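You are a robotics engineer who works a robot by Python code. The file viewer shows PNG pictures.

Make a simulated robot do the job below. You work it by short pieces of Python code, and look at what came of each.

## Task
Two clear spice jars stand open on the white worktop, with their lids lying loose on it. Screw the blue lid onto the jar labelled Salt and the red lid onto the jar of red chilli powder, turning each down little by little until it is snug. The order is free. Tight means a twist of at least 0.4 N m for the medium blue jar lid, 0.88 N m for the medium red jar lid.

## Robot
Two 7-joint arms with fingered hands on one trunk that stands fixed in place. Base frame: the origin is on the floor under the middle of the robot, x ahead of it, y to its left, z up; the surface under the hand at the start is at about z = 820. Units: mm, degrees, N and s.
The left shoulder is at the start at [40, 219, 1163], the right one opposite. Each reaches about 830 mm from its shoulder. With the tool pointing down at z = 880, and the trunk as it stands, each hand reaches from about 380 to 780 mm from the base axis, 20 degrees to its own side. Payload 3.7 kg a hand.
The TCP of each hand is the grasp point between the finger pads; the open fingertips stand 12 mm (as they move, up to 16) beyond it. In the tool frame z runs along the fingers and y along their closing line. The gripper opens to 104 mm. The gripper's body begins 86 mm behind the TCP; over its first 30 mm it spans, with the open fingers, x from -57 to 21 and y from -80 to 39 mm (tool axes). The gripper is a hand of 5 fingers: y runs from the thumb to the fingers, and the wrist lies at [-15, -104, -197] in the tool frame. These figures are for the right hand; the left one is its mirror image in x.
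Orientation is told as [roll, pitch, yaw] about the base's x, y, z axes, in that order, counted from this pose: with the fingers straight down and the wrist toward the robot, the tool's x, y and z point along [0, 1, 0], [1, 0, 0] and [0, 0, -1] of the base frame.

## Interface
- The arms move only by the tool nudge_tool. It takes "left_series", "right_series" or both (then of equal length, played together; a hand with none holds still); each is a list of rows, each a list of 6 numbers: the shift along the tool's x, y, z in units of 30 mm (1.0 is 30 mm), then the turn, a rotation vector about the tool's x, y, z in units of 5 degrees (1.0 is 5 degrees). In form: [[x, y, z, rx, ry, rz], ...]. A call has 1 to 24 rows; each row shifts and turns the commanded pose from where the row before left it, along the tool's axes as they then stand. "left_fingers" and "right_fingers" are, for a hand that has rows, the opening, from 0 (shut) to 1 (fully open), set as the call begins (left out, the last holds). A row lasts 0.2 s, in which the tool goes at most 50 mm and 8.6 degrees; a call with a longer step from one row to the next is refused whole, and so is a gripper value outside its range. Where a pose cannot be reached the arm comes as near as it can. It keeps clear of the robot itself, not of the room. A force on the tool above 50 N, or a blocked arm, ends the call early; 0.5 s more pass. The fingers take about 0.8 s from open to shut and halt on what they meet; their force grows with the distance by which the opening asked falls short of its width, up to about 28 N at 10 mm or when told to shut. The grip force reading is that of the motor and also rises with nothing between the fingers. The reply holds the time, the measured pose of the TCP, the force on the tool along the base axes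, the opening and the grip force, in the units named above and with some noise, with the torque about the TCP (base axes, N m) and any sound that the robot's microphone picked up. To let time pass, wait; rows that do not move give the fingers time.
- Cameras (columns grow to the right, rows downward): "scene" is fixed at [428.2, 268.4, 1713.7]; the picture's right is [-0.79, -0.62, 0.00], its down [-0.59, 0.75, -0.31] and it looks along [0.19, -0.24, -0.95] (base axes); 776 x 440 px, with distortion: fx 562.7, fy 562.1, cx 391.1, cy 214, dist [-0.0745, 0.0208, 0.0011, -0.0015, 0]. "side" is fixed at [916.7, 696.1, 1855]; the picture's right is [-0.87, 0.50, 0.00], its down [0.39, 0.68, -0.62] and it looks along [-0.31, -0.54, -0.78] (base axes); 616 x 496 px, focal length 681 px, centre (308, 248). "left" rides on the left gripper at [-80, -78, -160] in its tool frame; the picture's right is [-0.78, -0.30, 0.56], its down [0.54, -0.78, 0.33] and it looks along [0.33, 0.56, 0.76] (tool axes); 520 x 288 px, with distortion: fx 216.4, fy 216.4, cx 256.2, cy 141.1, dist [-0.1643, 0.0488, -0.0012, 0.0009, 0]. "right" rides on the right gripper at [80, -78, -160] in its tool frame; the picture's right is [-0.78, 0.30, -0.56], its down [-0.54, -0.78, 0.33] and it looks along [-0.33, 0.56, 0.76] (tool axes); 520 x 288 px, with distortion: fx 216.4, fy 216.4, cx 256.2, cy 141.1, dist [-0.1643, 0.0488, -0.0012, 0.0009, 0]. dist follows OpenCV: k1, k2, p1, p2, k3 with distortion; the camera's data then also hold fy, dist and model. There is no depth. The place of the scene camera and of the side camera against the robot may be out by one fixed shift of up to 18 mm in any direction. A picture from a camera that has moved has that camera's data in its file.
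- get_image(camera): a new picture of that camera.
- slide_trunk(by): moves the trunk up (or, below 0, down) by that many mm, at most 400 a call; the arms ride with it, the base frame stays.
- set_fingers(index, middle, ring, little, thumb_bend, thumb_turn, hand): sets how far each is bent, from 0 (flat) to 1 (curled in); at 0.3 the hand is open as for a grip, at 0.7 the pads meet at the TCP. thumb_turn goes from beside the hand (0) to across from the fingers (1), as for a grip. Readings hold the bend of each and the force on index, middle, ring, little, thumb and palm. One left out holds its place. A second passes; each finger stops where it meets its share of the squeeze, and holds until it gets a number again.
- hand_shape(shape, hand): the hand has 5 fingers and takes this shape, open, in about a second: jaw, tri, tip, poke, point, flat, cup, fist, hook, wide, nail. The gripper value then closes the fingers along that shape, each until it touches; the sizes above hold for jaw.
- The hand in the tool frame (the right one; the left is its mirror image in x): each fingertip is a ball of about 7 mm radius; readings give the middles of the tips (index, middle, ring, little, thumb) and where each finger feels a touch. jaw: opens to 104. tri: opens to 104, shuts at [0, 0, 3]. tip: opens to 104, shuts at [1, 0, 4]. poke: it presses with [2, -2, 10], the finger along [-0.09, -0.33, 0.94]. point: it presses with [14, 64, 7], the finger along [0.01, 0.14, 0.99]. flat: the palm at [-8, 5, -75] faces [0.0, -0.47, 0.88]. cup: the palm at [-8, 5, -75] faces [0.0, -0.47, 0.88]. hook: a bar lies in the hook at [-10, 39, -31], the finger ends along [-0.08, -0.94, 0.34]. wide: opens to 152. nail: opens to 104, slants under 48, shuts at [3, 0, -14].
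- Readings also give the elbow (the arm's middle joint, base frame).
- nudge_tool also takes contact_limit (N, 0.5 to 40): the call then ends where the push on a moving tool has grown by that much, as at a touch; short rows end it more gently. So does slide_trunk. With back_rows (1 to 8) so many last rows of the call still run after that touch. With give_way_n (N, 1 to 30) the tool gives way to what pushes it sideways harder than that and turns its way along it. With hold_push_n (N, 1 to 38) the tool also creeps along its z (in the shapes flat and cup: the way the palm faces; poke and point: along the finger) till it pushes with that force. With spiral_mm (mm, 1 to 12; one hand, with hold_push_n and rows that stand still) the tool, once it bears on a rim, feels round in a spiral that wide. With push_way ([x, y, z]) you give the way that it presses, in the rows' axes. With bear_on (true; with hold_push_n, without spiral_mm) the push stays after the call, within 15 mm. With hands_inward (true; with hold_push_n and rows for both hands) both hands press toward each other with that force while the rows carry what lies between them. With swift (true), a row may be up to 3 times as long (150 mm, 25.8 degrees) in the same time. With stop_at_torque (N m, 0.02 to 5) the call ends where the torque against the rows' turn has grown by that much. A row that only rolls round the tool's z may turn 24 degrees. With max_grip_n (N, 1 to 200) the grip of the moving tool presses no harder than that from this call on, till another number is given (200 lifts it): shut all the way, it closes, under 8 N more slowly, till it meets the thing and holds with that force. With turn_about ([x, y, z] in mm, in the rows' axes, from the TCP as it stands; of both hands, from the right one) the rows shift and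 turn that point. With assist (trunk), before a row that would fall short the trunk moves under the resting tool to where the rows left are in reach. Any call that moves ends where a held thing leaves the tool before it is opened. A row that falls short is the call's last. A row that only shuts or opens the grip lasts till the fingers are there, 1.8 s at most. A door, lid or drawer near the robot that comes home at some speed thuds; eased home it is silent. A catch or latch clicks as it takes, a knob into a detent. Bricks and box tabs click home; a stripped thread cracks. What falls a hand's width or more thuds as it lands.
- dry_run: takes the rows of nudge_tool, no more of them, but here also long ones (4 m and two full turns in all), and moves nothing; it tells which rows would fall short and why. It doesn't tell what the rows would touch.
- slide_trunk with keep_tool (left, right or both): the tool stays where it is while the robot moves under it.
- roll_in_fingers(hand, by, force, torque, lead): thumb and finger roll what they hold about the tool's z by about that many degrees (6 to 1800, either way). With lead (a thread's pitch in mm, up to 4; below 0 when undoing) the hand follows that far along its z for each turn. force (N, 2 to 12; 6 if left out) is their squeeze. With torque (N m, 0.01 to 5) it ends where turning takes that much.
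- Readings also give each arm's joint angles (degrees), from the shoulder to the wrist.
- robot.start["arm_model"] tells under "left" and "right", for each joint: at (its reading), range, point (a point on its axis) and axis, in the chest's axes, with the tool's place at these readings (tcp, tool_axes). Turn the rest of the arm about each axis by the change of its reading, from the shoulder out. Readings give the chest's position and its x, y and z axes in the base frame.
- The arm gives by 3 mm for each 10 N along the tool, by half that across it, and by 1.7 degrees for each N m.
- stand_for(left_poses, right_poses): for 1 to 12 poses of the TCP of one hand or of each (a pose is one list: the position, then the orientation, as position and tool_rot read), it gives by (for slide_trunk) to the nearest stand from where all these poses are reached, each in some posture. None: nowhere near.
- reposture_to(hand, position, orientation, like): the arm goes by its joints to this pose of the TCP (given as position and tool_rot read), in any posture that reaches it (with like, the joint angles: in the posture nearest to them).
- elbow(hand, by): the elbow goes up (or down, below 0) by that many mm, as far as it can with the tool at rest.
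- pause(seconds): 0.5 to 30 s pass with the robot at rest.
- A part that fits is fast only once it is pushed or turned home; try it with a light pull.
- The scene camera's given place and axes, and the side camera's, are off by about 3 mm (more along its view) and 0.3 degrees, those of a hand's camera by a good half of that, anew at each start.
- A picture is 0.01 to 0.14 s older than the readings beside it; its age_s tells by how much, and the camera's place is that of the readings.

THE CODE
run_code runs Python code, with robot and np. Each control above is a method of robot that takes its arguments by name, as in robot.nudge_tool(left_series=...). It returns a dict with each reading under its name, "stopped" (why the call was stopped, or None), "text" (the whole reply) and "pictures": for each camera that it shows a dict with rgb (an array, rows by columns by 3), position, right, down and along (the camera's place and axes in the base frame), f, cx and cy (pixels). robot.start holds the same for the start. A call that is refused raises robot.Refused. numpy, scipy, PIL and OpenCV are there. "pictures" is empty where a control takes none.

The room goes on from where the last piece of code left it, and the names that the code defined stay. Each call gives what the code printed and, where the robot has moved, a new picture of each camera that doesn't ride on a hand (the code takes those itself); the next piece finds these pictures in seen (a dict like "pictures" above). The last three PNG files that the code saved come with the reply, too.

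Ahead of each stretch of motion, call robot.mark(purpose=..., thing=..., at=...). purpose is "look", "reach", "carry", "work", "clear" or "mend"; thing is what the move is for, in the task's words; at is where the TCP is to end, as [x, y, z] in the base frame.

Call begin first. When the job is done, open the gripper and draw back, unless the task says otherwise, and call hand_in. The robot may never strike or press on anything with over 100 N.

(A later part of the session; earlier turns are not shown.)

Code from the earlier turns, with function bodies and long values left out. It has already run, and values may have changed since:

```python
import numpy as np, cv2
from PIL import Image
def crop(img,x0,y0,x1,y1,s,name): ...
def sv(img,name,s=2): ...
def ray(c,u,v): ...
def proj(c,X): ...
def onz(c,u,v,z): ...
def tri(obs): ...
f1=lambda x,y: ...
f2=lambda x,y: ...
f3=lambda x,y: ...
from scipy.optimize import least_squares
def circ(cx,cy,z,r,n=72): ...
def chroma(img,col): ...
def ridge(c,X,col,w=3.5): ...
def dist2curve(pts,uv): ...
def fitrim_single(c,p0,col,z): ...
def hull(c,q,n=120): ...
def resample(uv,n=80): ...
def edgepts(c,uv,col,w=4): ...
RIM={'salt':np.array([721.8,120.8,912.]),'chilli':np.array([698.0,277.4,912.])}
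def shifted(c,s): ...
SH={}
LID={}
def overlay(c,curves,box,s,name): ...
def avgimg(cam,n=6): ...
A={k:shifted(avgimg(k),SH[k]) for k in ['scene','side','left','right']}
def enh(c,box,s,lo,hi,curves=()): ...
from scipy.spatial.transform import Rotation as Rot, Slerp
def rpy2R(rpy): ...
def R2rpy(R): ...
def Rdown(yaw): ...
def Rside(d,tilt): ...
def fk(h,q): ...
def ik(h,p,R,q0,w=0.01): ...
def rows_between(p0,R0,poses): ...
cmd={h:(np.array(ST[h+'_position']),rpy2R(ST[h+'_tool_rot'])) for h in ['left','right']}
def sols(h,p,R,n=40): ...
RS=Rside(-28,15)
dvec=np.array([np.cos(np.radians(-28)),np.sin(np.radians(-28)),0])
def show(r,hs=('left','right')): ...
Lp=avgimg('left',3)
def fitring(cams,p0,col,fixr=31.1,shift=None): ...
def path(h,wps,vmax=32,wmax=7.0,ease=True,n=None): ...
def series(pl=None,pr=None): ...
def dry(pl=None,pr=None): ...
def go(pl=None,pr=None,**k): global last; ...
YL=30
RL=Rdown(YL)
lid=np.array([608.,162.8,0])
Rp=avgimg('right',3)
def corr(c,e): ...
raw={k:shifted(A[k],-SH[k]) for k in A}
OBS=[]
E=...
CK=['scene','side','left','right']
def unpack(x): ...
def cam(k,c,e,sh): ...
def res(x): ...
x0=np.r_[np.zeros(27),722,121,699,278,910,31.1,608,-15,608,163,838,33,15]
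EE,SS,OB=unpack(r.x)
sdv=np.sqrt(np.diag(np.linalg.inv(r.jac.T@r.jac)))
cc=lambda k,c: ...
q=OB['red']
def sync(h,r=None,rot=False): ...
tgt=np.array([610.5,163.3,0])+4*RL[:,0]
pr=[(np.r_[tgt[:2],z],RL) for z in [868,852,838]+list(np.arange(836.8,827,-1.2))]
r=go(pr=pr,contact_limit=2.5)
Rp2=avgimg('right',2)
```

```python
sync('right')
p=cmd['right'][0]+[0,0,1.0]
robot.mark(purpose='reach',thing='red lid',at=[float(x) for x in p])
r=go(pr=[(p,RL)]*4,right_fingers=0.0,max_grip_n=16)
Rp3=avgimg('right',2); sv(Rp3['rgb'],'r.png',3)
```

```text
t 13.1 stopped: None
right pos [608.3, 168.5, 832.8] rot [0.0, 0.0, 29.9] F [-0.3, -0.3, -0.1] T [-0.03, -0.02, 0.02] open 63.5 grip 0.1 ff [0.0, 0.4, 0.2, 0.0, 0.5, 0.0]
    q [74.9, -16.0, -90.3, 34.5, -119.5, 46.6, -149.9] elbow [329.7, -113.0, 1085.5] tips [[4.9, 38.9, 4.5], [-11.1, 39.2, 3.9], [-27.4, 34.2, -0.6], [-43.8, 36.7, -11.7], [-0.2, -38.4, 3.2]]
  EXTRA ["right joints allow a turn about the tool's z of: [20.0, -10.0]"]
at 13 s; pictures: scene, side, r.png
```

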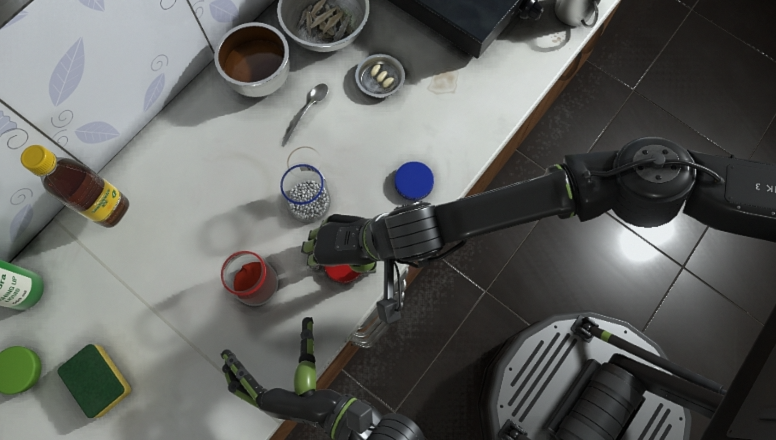

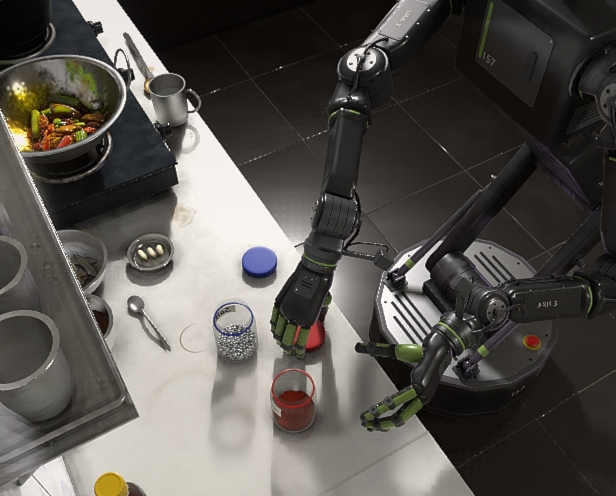

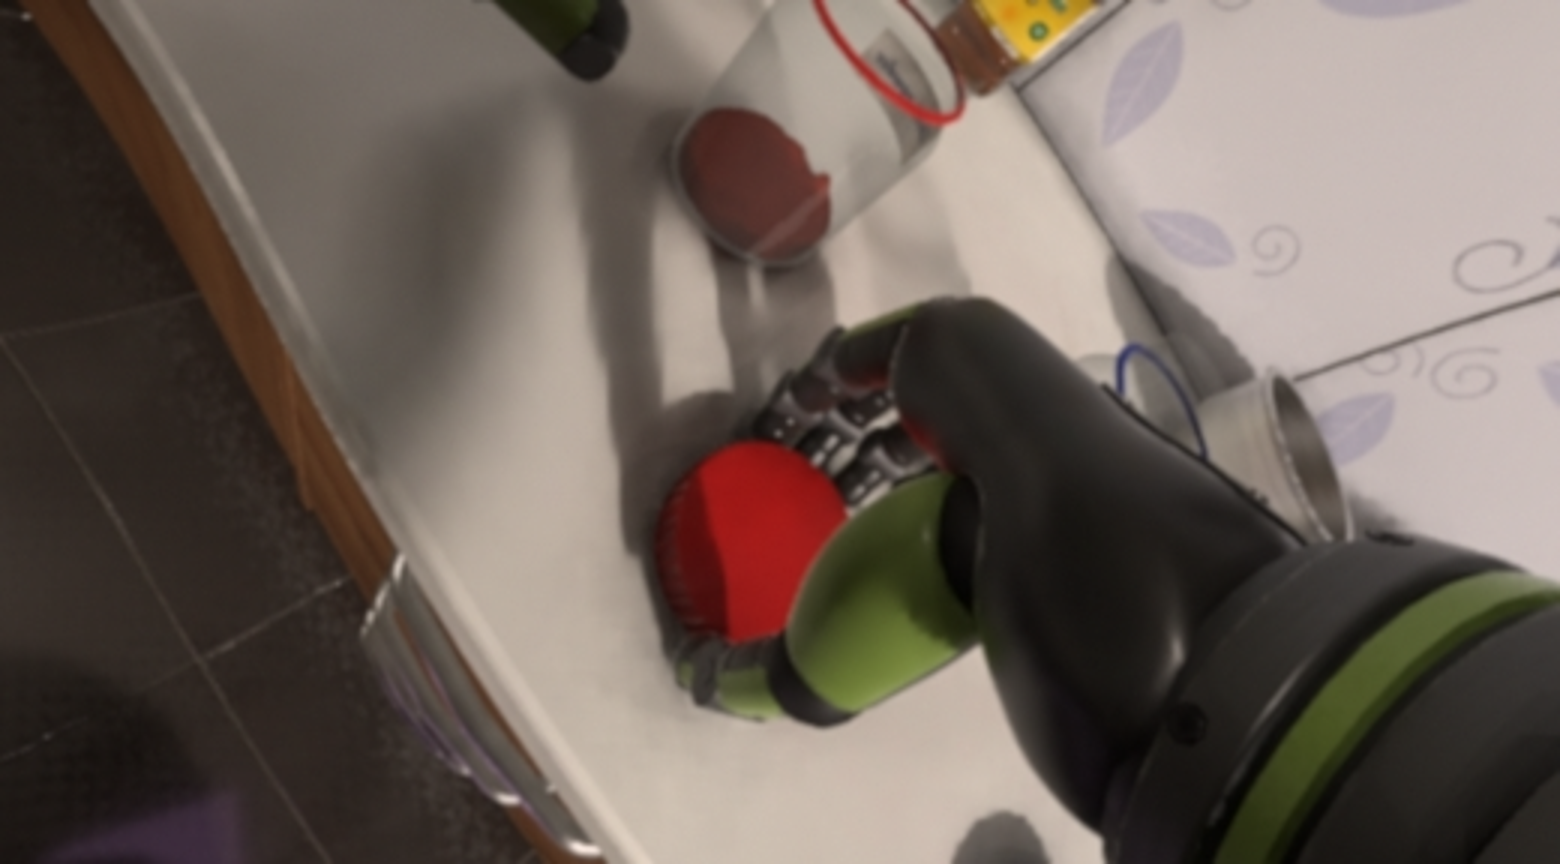

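```python
r=robot.pause(seconds=0.5); last=r; show(r,['right'])
```

```text
t 13.6 stopped: None
right pos [608.4, 168.5, 832.8] rot [0.0, 0.0, 29.9] F [0.4, 0.6, 0.5] T [0.02, -0.03, 0.04] open 61.7 grip 5.9 ff [1.6, 0.0, 0.1, 0.1, 0.7, 0.0]
    q [74.9, -16.0, -90.3, 34.5, -119.5, 46.6, -149.9] elbow [329.7, -113.0, 1085.5] tips [[5.4, 35.7, 4.2], [-11.1, 39.2, 3.9], [-27.1, 33.2, 0.4], [-43.3, 30.2, -12.4], [-0.4, -39.3, 3.5]]
at 14 s; pictures: scene, side
```

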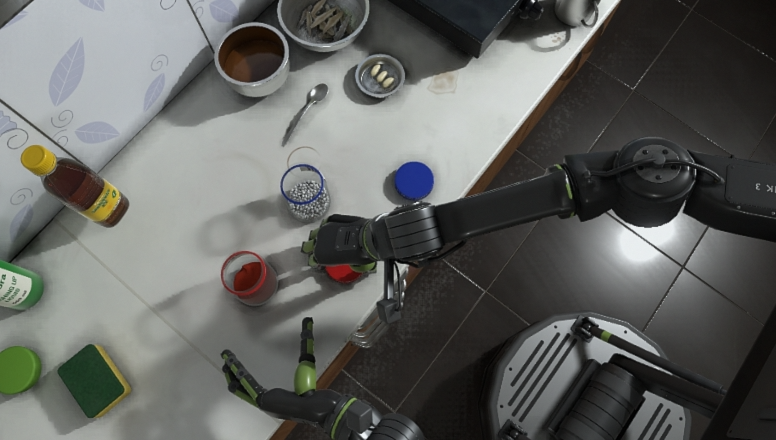

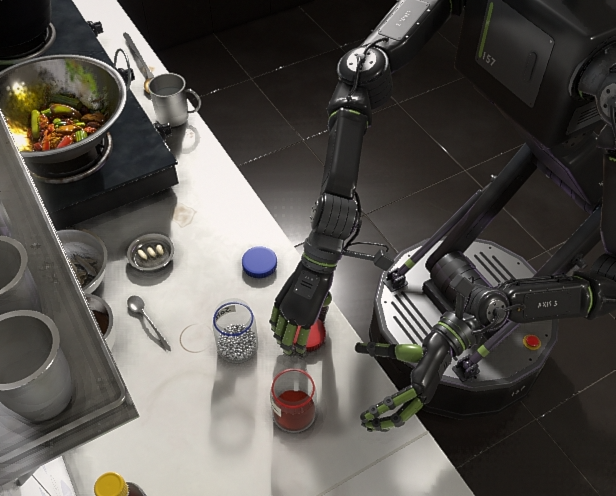

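```python
r=robot.pause(seconds=1.0); last=r; print('\n'.join(l for l in r['text'].split('\n') if l.startswith('right')))
Rp3=avgimg('right',2); Image.fromarray(enh(Rp3,(190,110,330,260),7,0,220)).save('a.png')
```

```text
right_position: [608.4, 168.3, 832.5]
right_tool_rot: [0.0, 0.0, 29.9]
right_force: [-0.4, -0.4, -0.4]
right_mean force: [0.25, 0.07, -0.08]
right_wrist_torque: [-0.02, 0.0, 0.01]
right_opening: 56.0
right_finger_force: 16.1
right_shape: jaw
right_bend: [0.49, 0.47, 0.52, 0.53, 0.49, 0.99]
right_finger forces: [8.0, 4.2, 2.0, 0.0, 15.0, 0.0]
right_fingertips: [[7.1, 33.7, 3.8], [-11.1, 36.9, 4.5], [-27.7, 31.6, 0.1], [-42.9, 31.9, -11.6], [0.7, -36.8, 3.9]]
right_touch: [[4.8, 30.2, 4.0], [-10.7, 31.5, 4.2], [-24.1, 27.5, -1.1], -, [-0.6, -31.1, 3.6]]
right_joint angles: [74.9, -16.0, -90.3, 34.5, -119.5, 46.6, -149.9]
right_elbow: [329.7, -113.0, 1085.5]
at 15 s; pictures: scene, side, a.png
```

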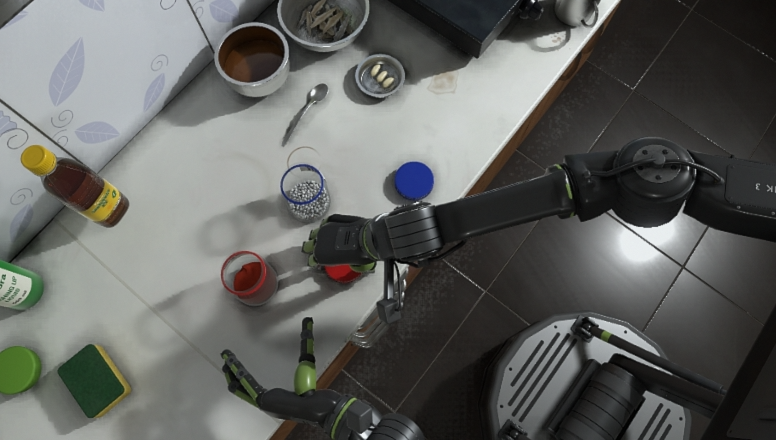

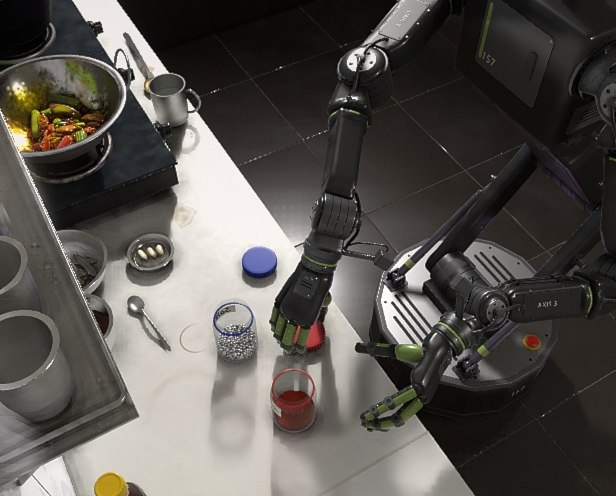

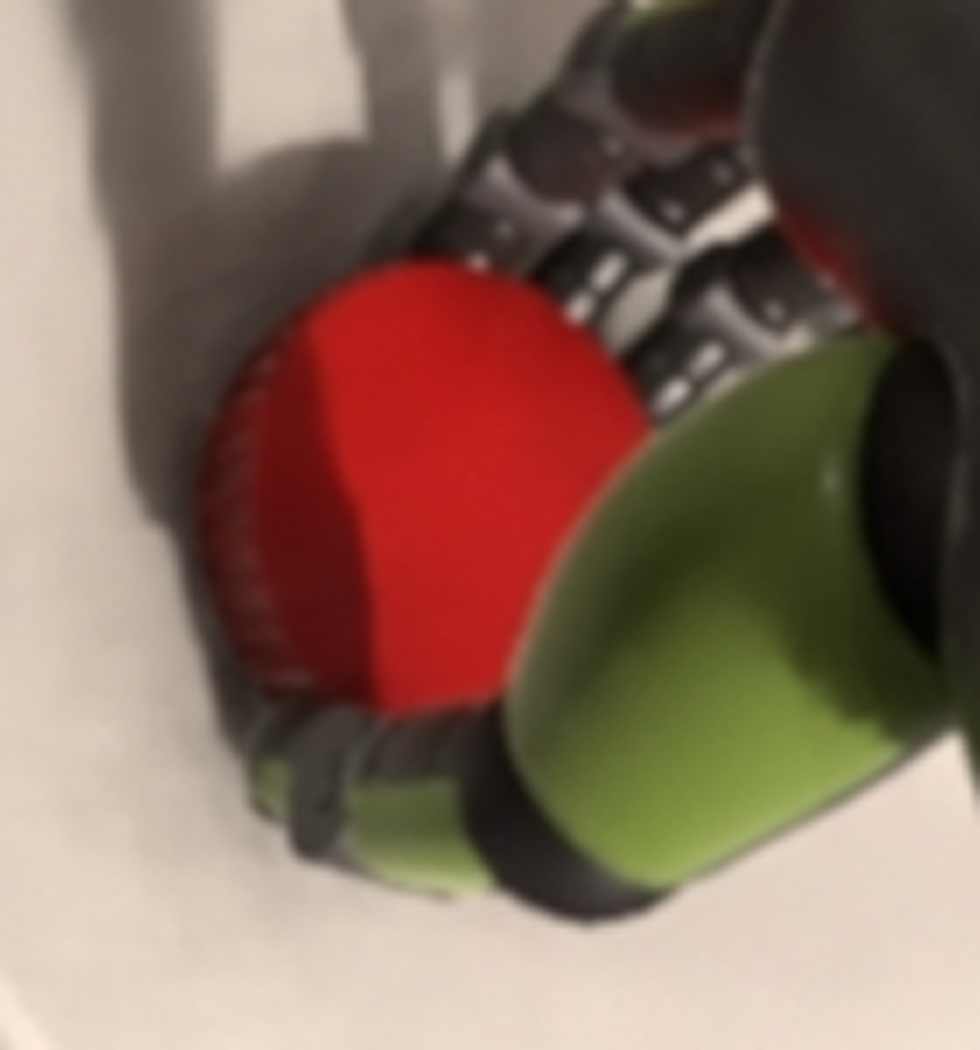

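```python
sync('right')
YS=44; LOFF=np.array([-6.,0.3,0])   # lid axis in the right tool frame
W=np.array([574.,64.])
def over(axis,yaw,z,off=None):
    off=LOFF if off is None else off
    R=Rdown(yaw); p=np.r_[axis[:2],0]-R@np.r_[off[:2],0]; p[2]=z; return (p,R)
p0=cmd['right'][0]
pr=path('right',[(p0+[-2,-2,35],RL),(p0+[-14,-30,110],Rdown(34)),over(W,YS,968)],vmax=28)
JC=np.array([701.,278.4,872.])-1*dvec
pl=path('left',[(JC-52*dvec+[0,0,8],RS),(JC,RS)],vmax=20)
pl=[cmd['left']]*4+pl
print(len(pr),len(pl)); dry(pl,pr)
robot.mark(purpose='reach',thing='jar of red chilli powder (left hand), while the right hand carries the red lid',at=[float(x) for x in JC])
r=go(pl,pr)
Lp2=avgimg('left',3); sv(Lp2['rgb'],'l.png',3)
print(fitring([cc('left',Lp2)],OB['chilli'][:3],'r'))
```

```text
9 12
every row is in reach
left fingertips at the last pose, as now bent (base frame): [[731.0, 328.0, 877.0], [728.0, 331.0, 860.0], [722.0, 336.0, 845.0], [701.0, 343.0, 835.0], [674.0, 226.0, 871.0]]
right fingertips at the last pose, as now bent (base frame): [[589.0, 97.0, 963.0], [603.0, 86.0, 963.0], [611.0, 70.0, 967.0], [622.0, 60.0, 979.0], [542.0, 43.0, 964.0]]
t 17.9 stopped: None
left pos [700.2, 280.2, 870.6] rot [-74.8, 0.1, 62.0] F [-0.6, 0.0, 0.0] T [0.02, 0.01, 0.03] open 103.6 grip 0.1 ff [0.0, 0.0, 0.1, 0.0, 0.0, 0.0]
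    q [24.7, 15.7, -10.5, 74.8, -20.7, -24.6, 120.8] elbow [187.5, 301.0, 894.1] tips [[-6.5, 58.5, 3.0], [11.9, 59.0, 4.3], [28.1, 59.9, 0.5], [42.9, 57.2, -19.3], [0.1, -59.1, 2.0]]
right pos [568.1, 65.8, 965.3] rot [0.0, 0.2, 43.9] F [0.4, -0.8, 0.4] T [-0.01, 0.01, 0.0] open 55.5 grip 16.4 ff [9.7, 4.5, 2.6, 0.0, 15.7, 0.0]
    q [86.7, 13.0, -84.3, 77.2, -108.2, 59.6, -156.7] elbow [352.7, -269.4, 1144.9] tips [[5.8, 34.7, 3.9], [-11.1, 36.9, 4.5], [-27.5, 31.5, 0.5], [-42.9, 31.9, -11.6], [0.7, -36.8, 3.9]]
  EXTRA ["left joints allow a turn about the tool's z of: [90.0, -150.0]", "right joints allow a turn about the tool's z of: [100.0, -10.0]"]
(array([703.48568114, 278.59375412, 907.54811146]), np.float64(0.14638735487425858), [72])
at 18 s; pictures: scene, side, l.png
```

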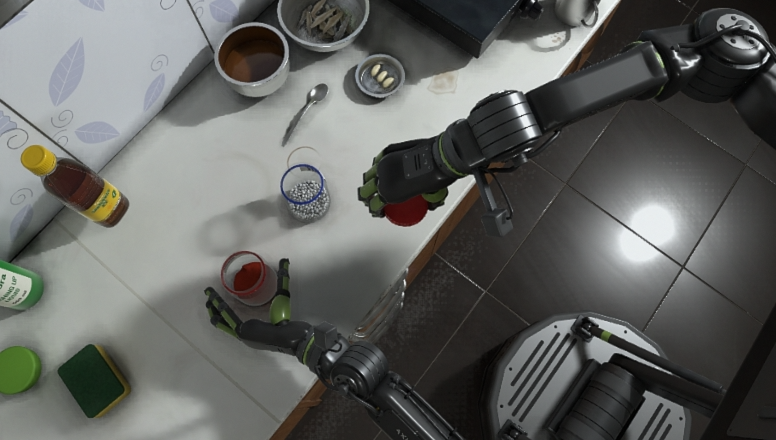

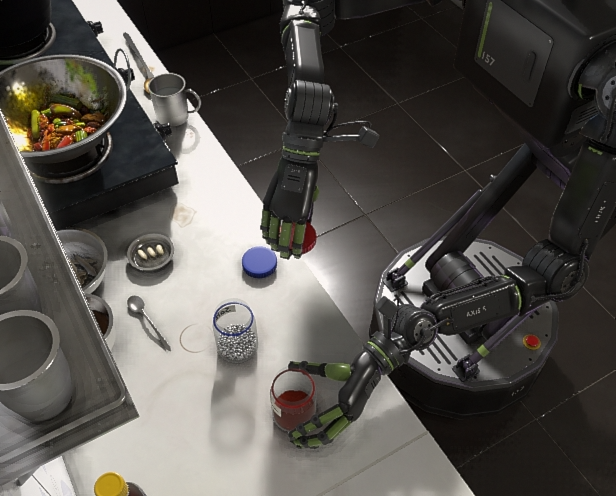

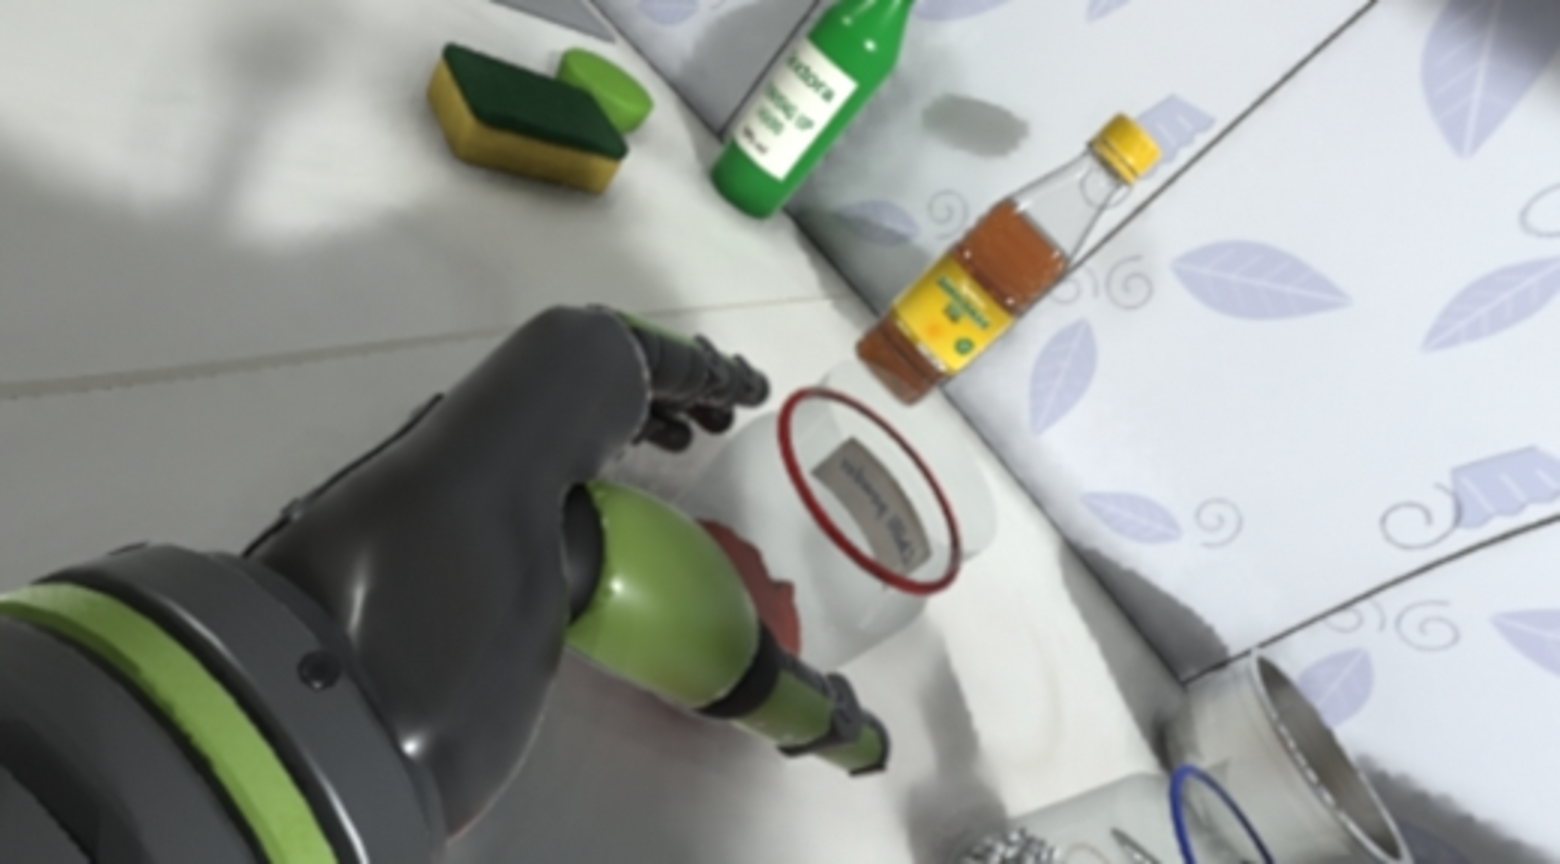

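```python
sync('left')
p=cmd['left'][0]+2.2*dvec+[0,0,0.6]
robot.mark(purpose='reach',thing='jar of red chilli powder',at=[float(x) for x in p])
r=go(pl=[(p,RS)]*10,left_fingers=0.0)
print(r['left_touch'] if 'left_touch' in r else None)
Lp3=avgimg('left',3); sv(Lp3['rgb'],'l.png',3)
def tcirc(c,n,r,N=72):
    n=np.array(n,float); n/=np.linalg.norm(n); a=np.cross([0,1,0],n); a/=np.linalg.norm(a); b=np.cross(n,a)
    t=np.linspace(0,2*np.pi,N,endpoint=False)[:,None]; return np.array(c)+r*(np.cos(t)*a+np.sin(t)*b)
def fitring5(cams,p0,col):
    p=np.r_[p0[:3],0,0].astype(float)
    f=lambda q,N=72:tcirc(q[:3],[np.radians(q[3]),np.radians(q[4]),1],31.1,N)
    for it in range(3):
        E=[ridge(c,f(p),col,3.5) for c in cams]
        r=least_squares(lambda q:np.concatenate([dist2curve(e,proj(c,f(q,180))) for c,e in zip(cams,E)]),p,loss='soft_l1',f_scale=0.3); p=r.x
    return p.round(2),round(np.std(r.fun),2),[len(e) for e in E]
print('before',fitring5([cc('left',Lp2)],[703.5,278.6,907.5],'r'))
print('after',fitring5([cc('left',Lp3)],[703.5,278.6,907.5],'r'))
```

```text
t 20.1 stopped: None
left pos [703.3, 278.9, 872.1] rot [-74.8, 0.0, 62.0] F [-0.4, 0.6, 1.1] T [0.05, -0.01, 0.0] open 57.6 grip 27.8 ff [15.4, 8.6, 3.6, 0.0, 27.5, 0.0]
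    q [25.0, 15.5, -10.5, 74.7, -20.7, -24.7, 120.7] elbow [187.1, 298.6, 894.2] tips [[-4.7, 40.4, 4.1], [11.2, 39.6, 4.9], [28.3, 39.2, 0.5], [42.5, 33.8, -12.4], [-0.9, -38.6, 3.0]]
  EXTRA ["left joints allow a turn about the tool's z of: [90.0, -140.0]"]
[[-5.9, 35.5, 4.3], [10.8, 34.7, 4.2], [27.9, 33.6, 0.1], None, [-1.4, -33.7, 2.4]]
before (array([ 7.0284e+02,  2.7858e+02,  9.0789e+02,  4.1000e-01, -1.0000e-02]), np.float64(0.09), [72])
after (array([703.76, 281.42, 906.32,   1.05,   1.72]), np.float64(0.1), [72])
at 20 s; pictures: scene, side, l.png
```

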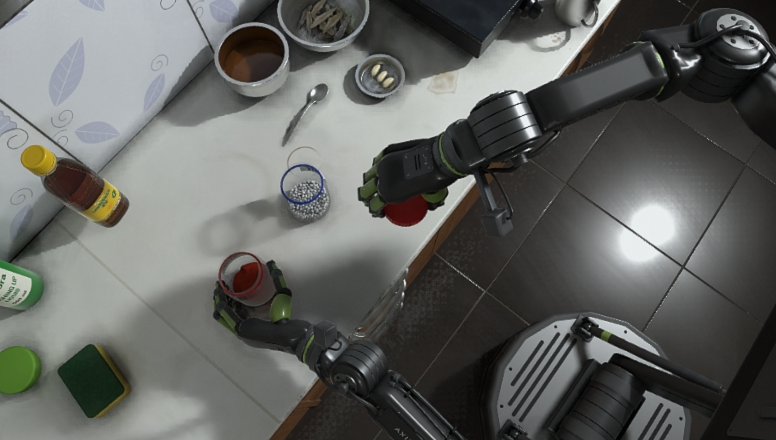

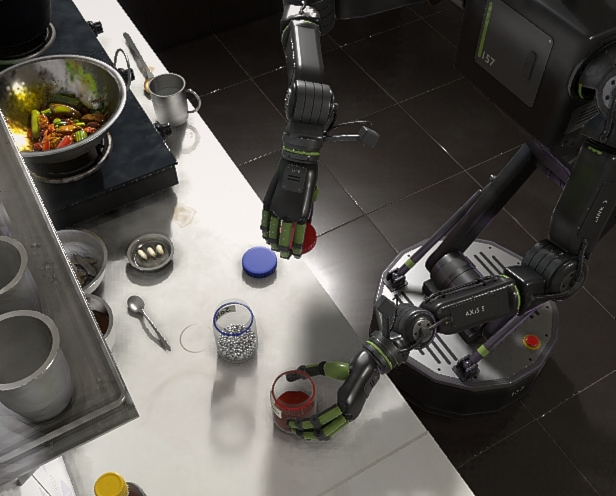

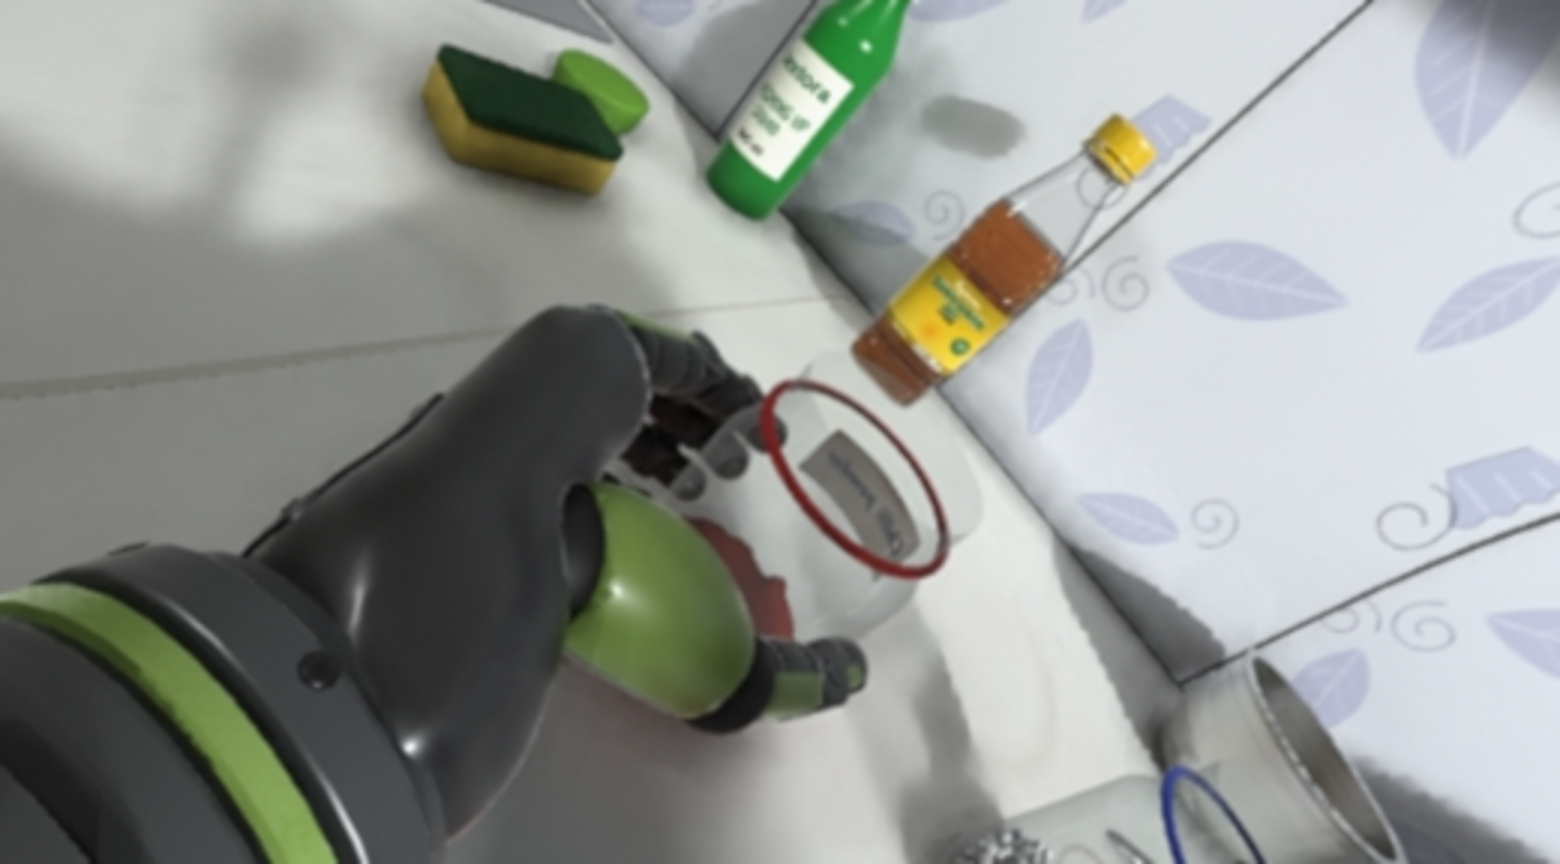

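```python
sync('left')
def level_rot(tx,ty):
    n=np.array([np.radians(tx),np.radians(ty),1.]); n/=np.linalg.norm(n); ax=np.cross(n,[0,0,1.]); return Rot.from_rotvec(ax).as_matrix()
RS1=level_rot(0.64,1.73)@RS
p0=cmd['left'][0]; HOME_CH=p0.copy()
pl=path('left',[(p0+[-4,-3,11],RS1),([628,195,885],RS1),([581,95,885],RS1),([W[0],W[1]-1,878],RS1)],vmax=20)
print(len(pl)); dry(pl)
robot.mark(purpose='carry',thing='jar of red chilli powder',at=[float(W[0]),float(W[1]-1),872.])
r=go(pl)
Lp4=avgimg('left',3); sv(Lp4['rgb'],'l.png',3)
Rp4=avgimg('right',3); sv(Rp4['rgb'],'r.png',3)
g=np.array(r['left_position'])+[0,1,34.5]
print(fitring5([cc('left',Lp4)],g,'r'))
```

```text
17
every row is in reach
left fingertips at the last pose, as now bent (base frame): [[596.0, 95.0, 883.0], [592.0, 96.0, 868.0], [585.0, 101.0, 852.0], [569.0, 104.0, 842.0], [558.0, 27.0, 877.0]]
t 23.9 stopped: None
left pos [573.2, 61.2, 879.0] rot [-74.7, -1.7, 62.2] F [0.3, 0.5, -1.3] T [-0.01, -0.01, -0.01] open 56.4 grip 28.6 ff [14.7, 8.6, 4.1, 0.4, 27.8, 0.0]
    q [11.3, 4.1, -35.6, 98.8, -53.5, -54.2, 141.0] elbow [121.5, 229.9, 853.8] tips [[-6.7, 39.5, 4.4], [11.2, 39.6, 4.9], [26.9, 38.9, 0.0], [43.2, 33.3, -11.5], [1.1, -39.2, 2.9]]
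  EXTRA ["left joints allow a turn about the tool's z of: [350.0, -40.0]"]
(array([ 5.7248e+02,  6.1290e+01,  9.1141e+02, -3.1000e-01, -1.2100e+00]), np.float64(0.08), [72])
at 24 s; pictures: scene, side, l.png, r.png
```

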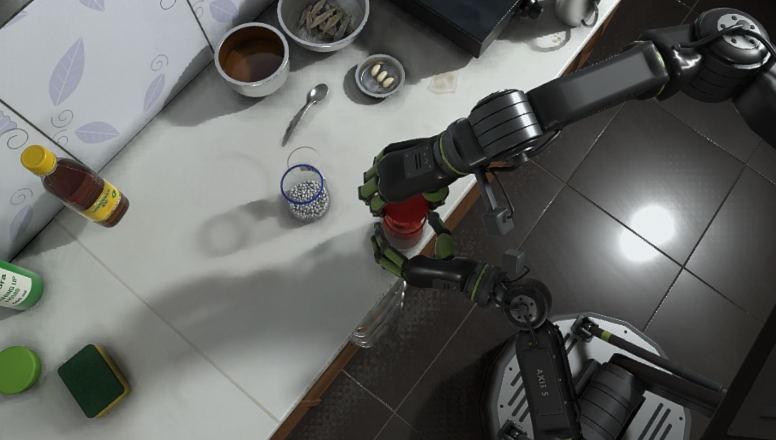

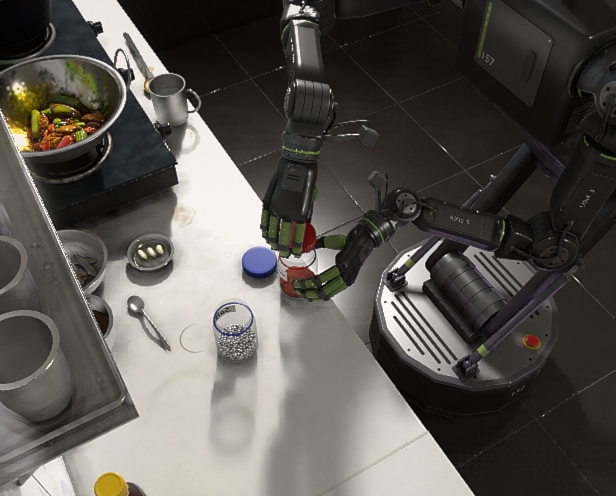

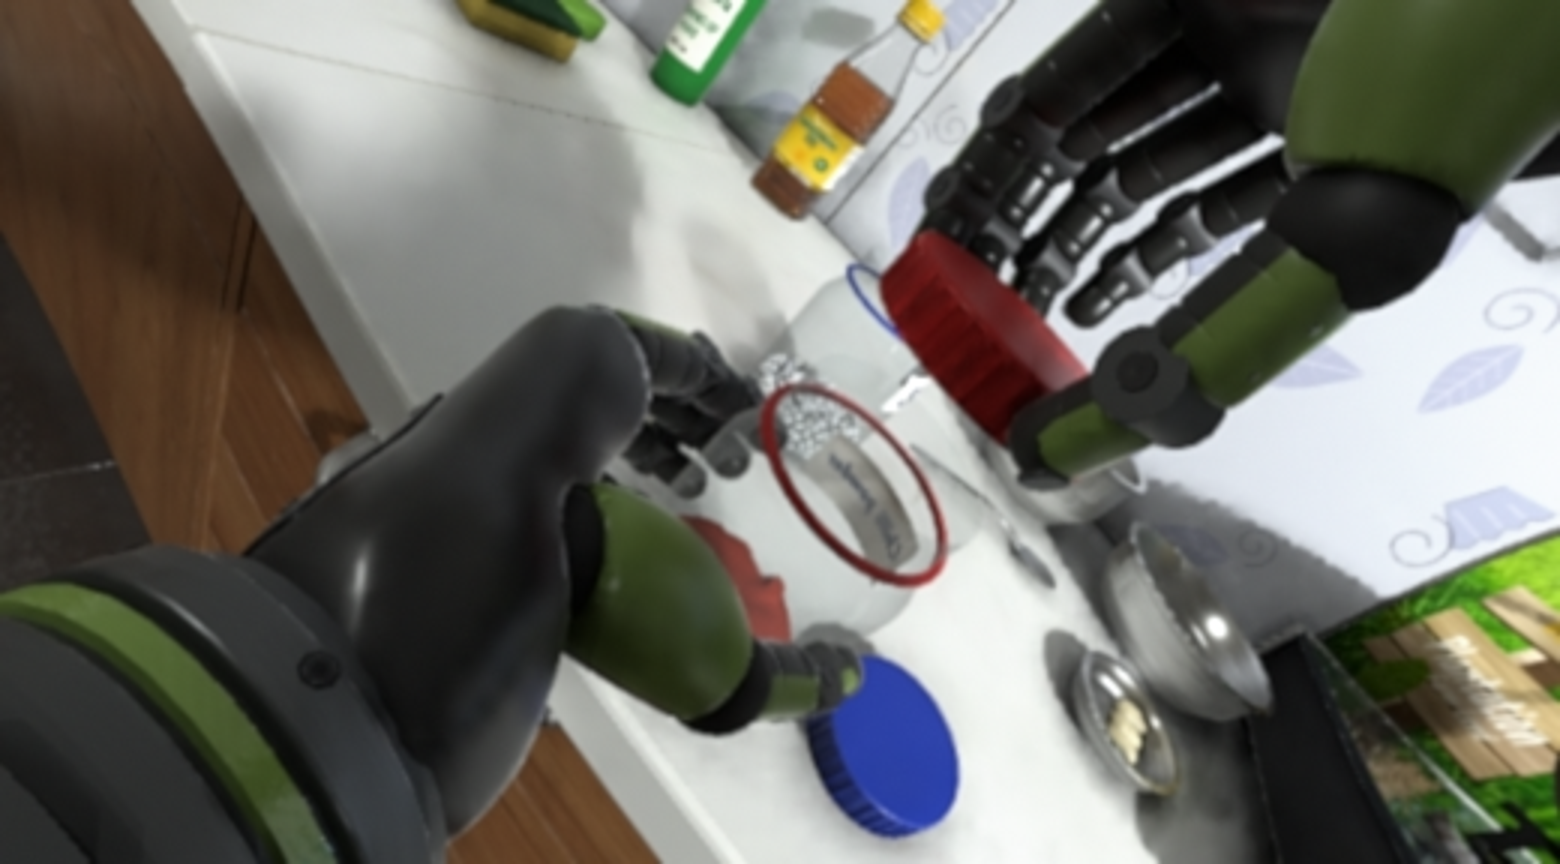

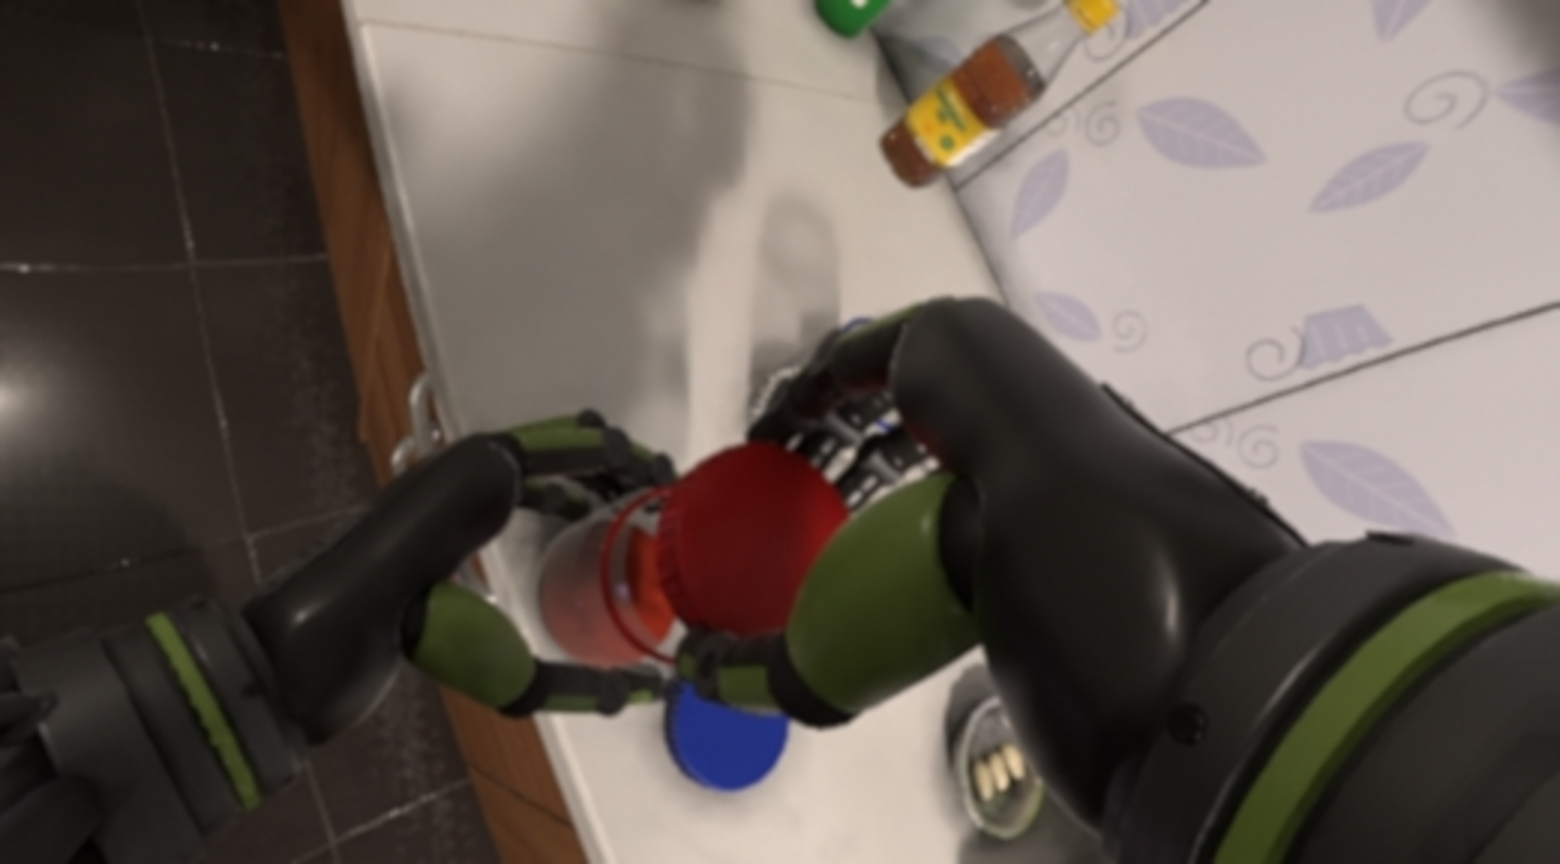

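```python
sync('left')
RS2=level_rot(-0.5,-1.1)@RS1
p0=cmd['left'][0]
pl=[(p0+[0,0,-dz],RS2) for dz in np.arange(1.5,12,1.0)]
robot.mark(purpose='carry',thing='jar of red chilli powder',at=[float(p0[0]),float(p0[1]),873.])
r=go(pl,contact_limit=4)
sync('left')
Lp5=avgimg('left',4); Rp5=avgimg('right',4); Sc5=avgimg('scene',3); Sd5=avgimg('side',3)
g=np.array(r['left_position'])+[0,1,33.5]
ring5=fitring5([cc('left',Lp5)],g,'r'); print(ring5)
lidc=np.array(r['right_position'])+cmd['right'][1]@(LOFF+[0,0,-2.5]); print('lid top centre by touch',lidc)
cv=[tcirc(ring5[0][:3],[0,0,1],31.1,40),circ(*lidc,33,40),circ(*(lidc-[0,0,14]),33,40)]
Image.fromarray(enh(cc('left',Lp5),(240,60,390,210),7,0,230,cv)).save('a.png')
Image.fromarray(enh(cc('right',Rp5),(170,120,300,240),8,0,170,cv)).save('b.png')
Image.fromarray(np.hstack([enh(cc('scene',Sc5),(365,180,445,260),9,0,200,cv),enh(cc('side',Sd5),(260,215,340,295),9,0,230,cv)])).save('c.png')
```

```text
t 26.3 stopped: stopped in row 9 (left hand): the force on the tool changed by as much as was asked; the commanded pose now lies on the row's line, as far along as the tool got
left pos [574.1, 61.7, 873.1] rot [-74.7, -0.6, 62.3] F [-0.3, -0.6, 1.1] T [0.01, -0.01, 0.01] open 56.5 grip 28.6 ff [15.4, 8.5, 3.5, 0.0, 27.8, 0.0]
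    q [11.2, 3.9, -35.1, 97.9, -53.1, -53.4, 141.7] elbow [119.7, 228.3, 853.2] tips [[-6.7, 39.5, 4.4], [11.2, 39.6, 4.9], [26.9, 38.9, 0.0], [42.1, 34.3, -12.3], [-0.8, -38.1, 2.3]]
  EXTRA ["left joints allow a turn about the tool's z of: [250.0, -40.0]", "stopped in row 9 (left hand): the force on the tool changed by as much as was asked; the commanded pose now lies on the row's line, as far along as the tool got"]
(array([5.7424e+02, 6.3240e+01, 9.0729e+02, 1.0200e+00, 6.8000e-01]), np.float64(0.09), [72])
lid top centre by touch [571.98375216  61.79235871 969.4       ]
at 26 s; pictures: scene, side, a.png, b.png, c.png
```

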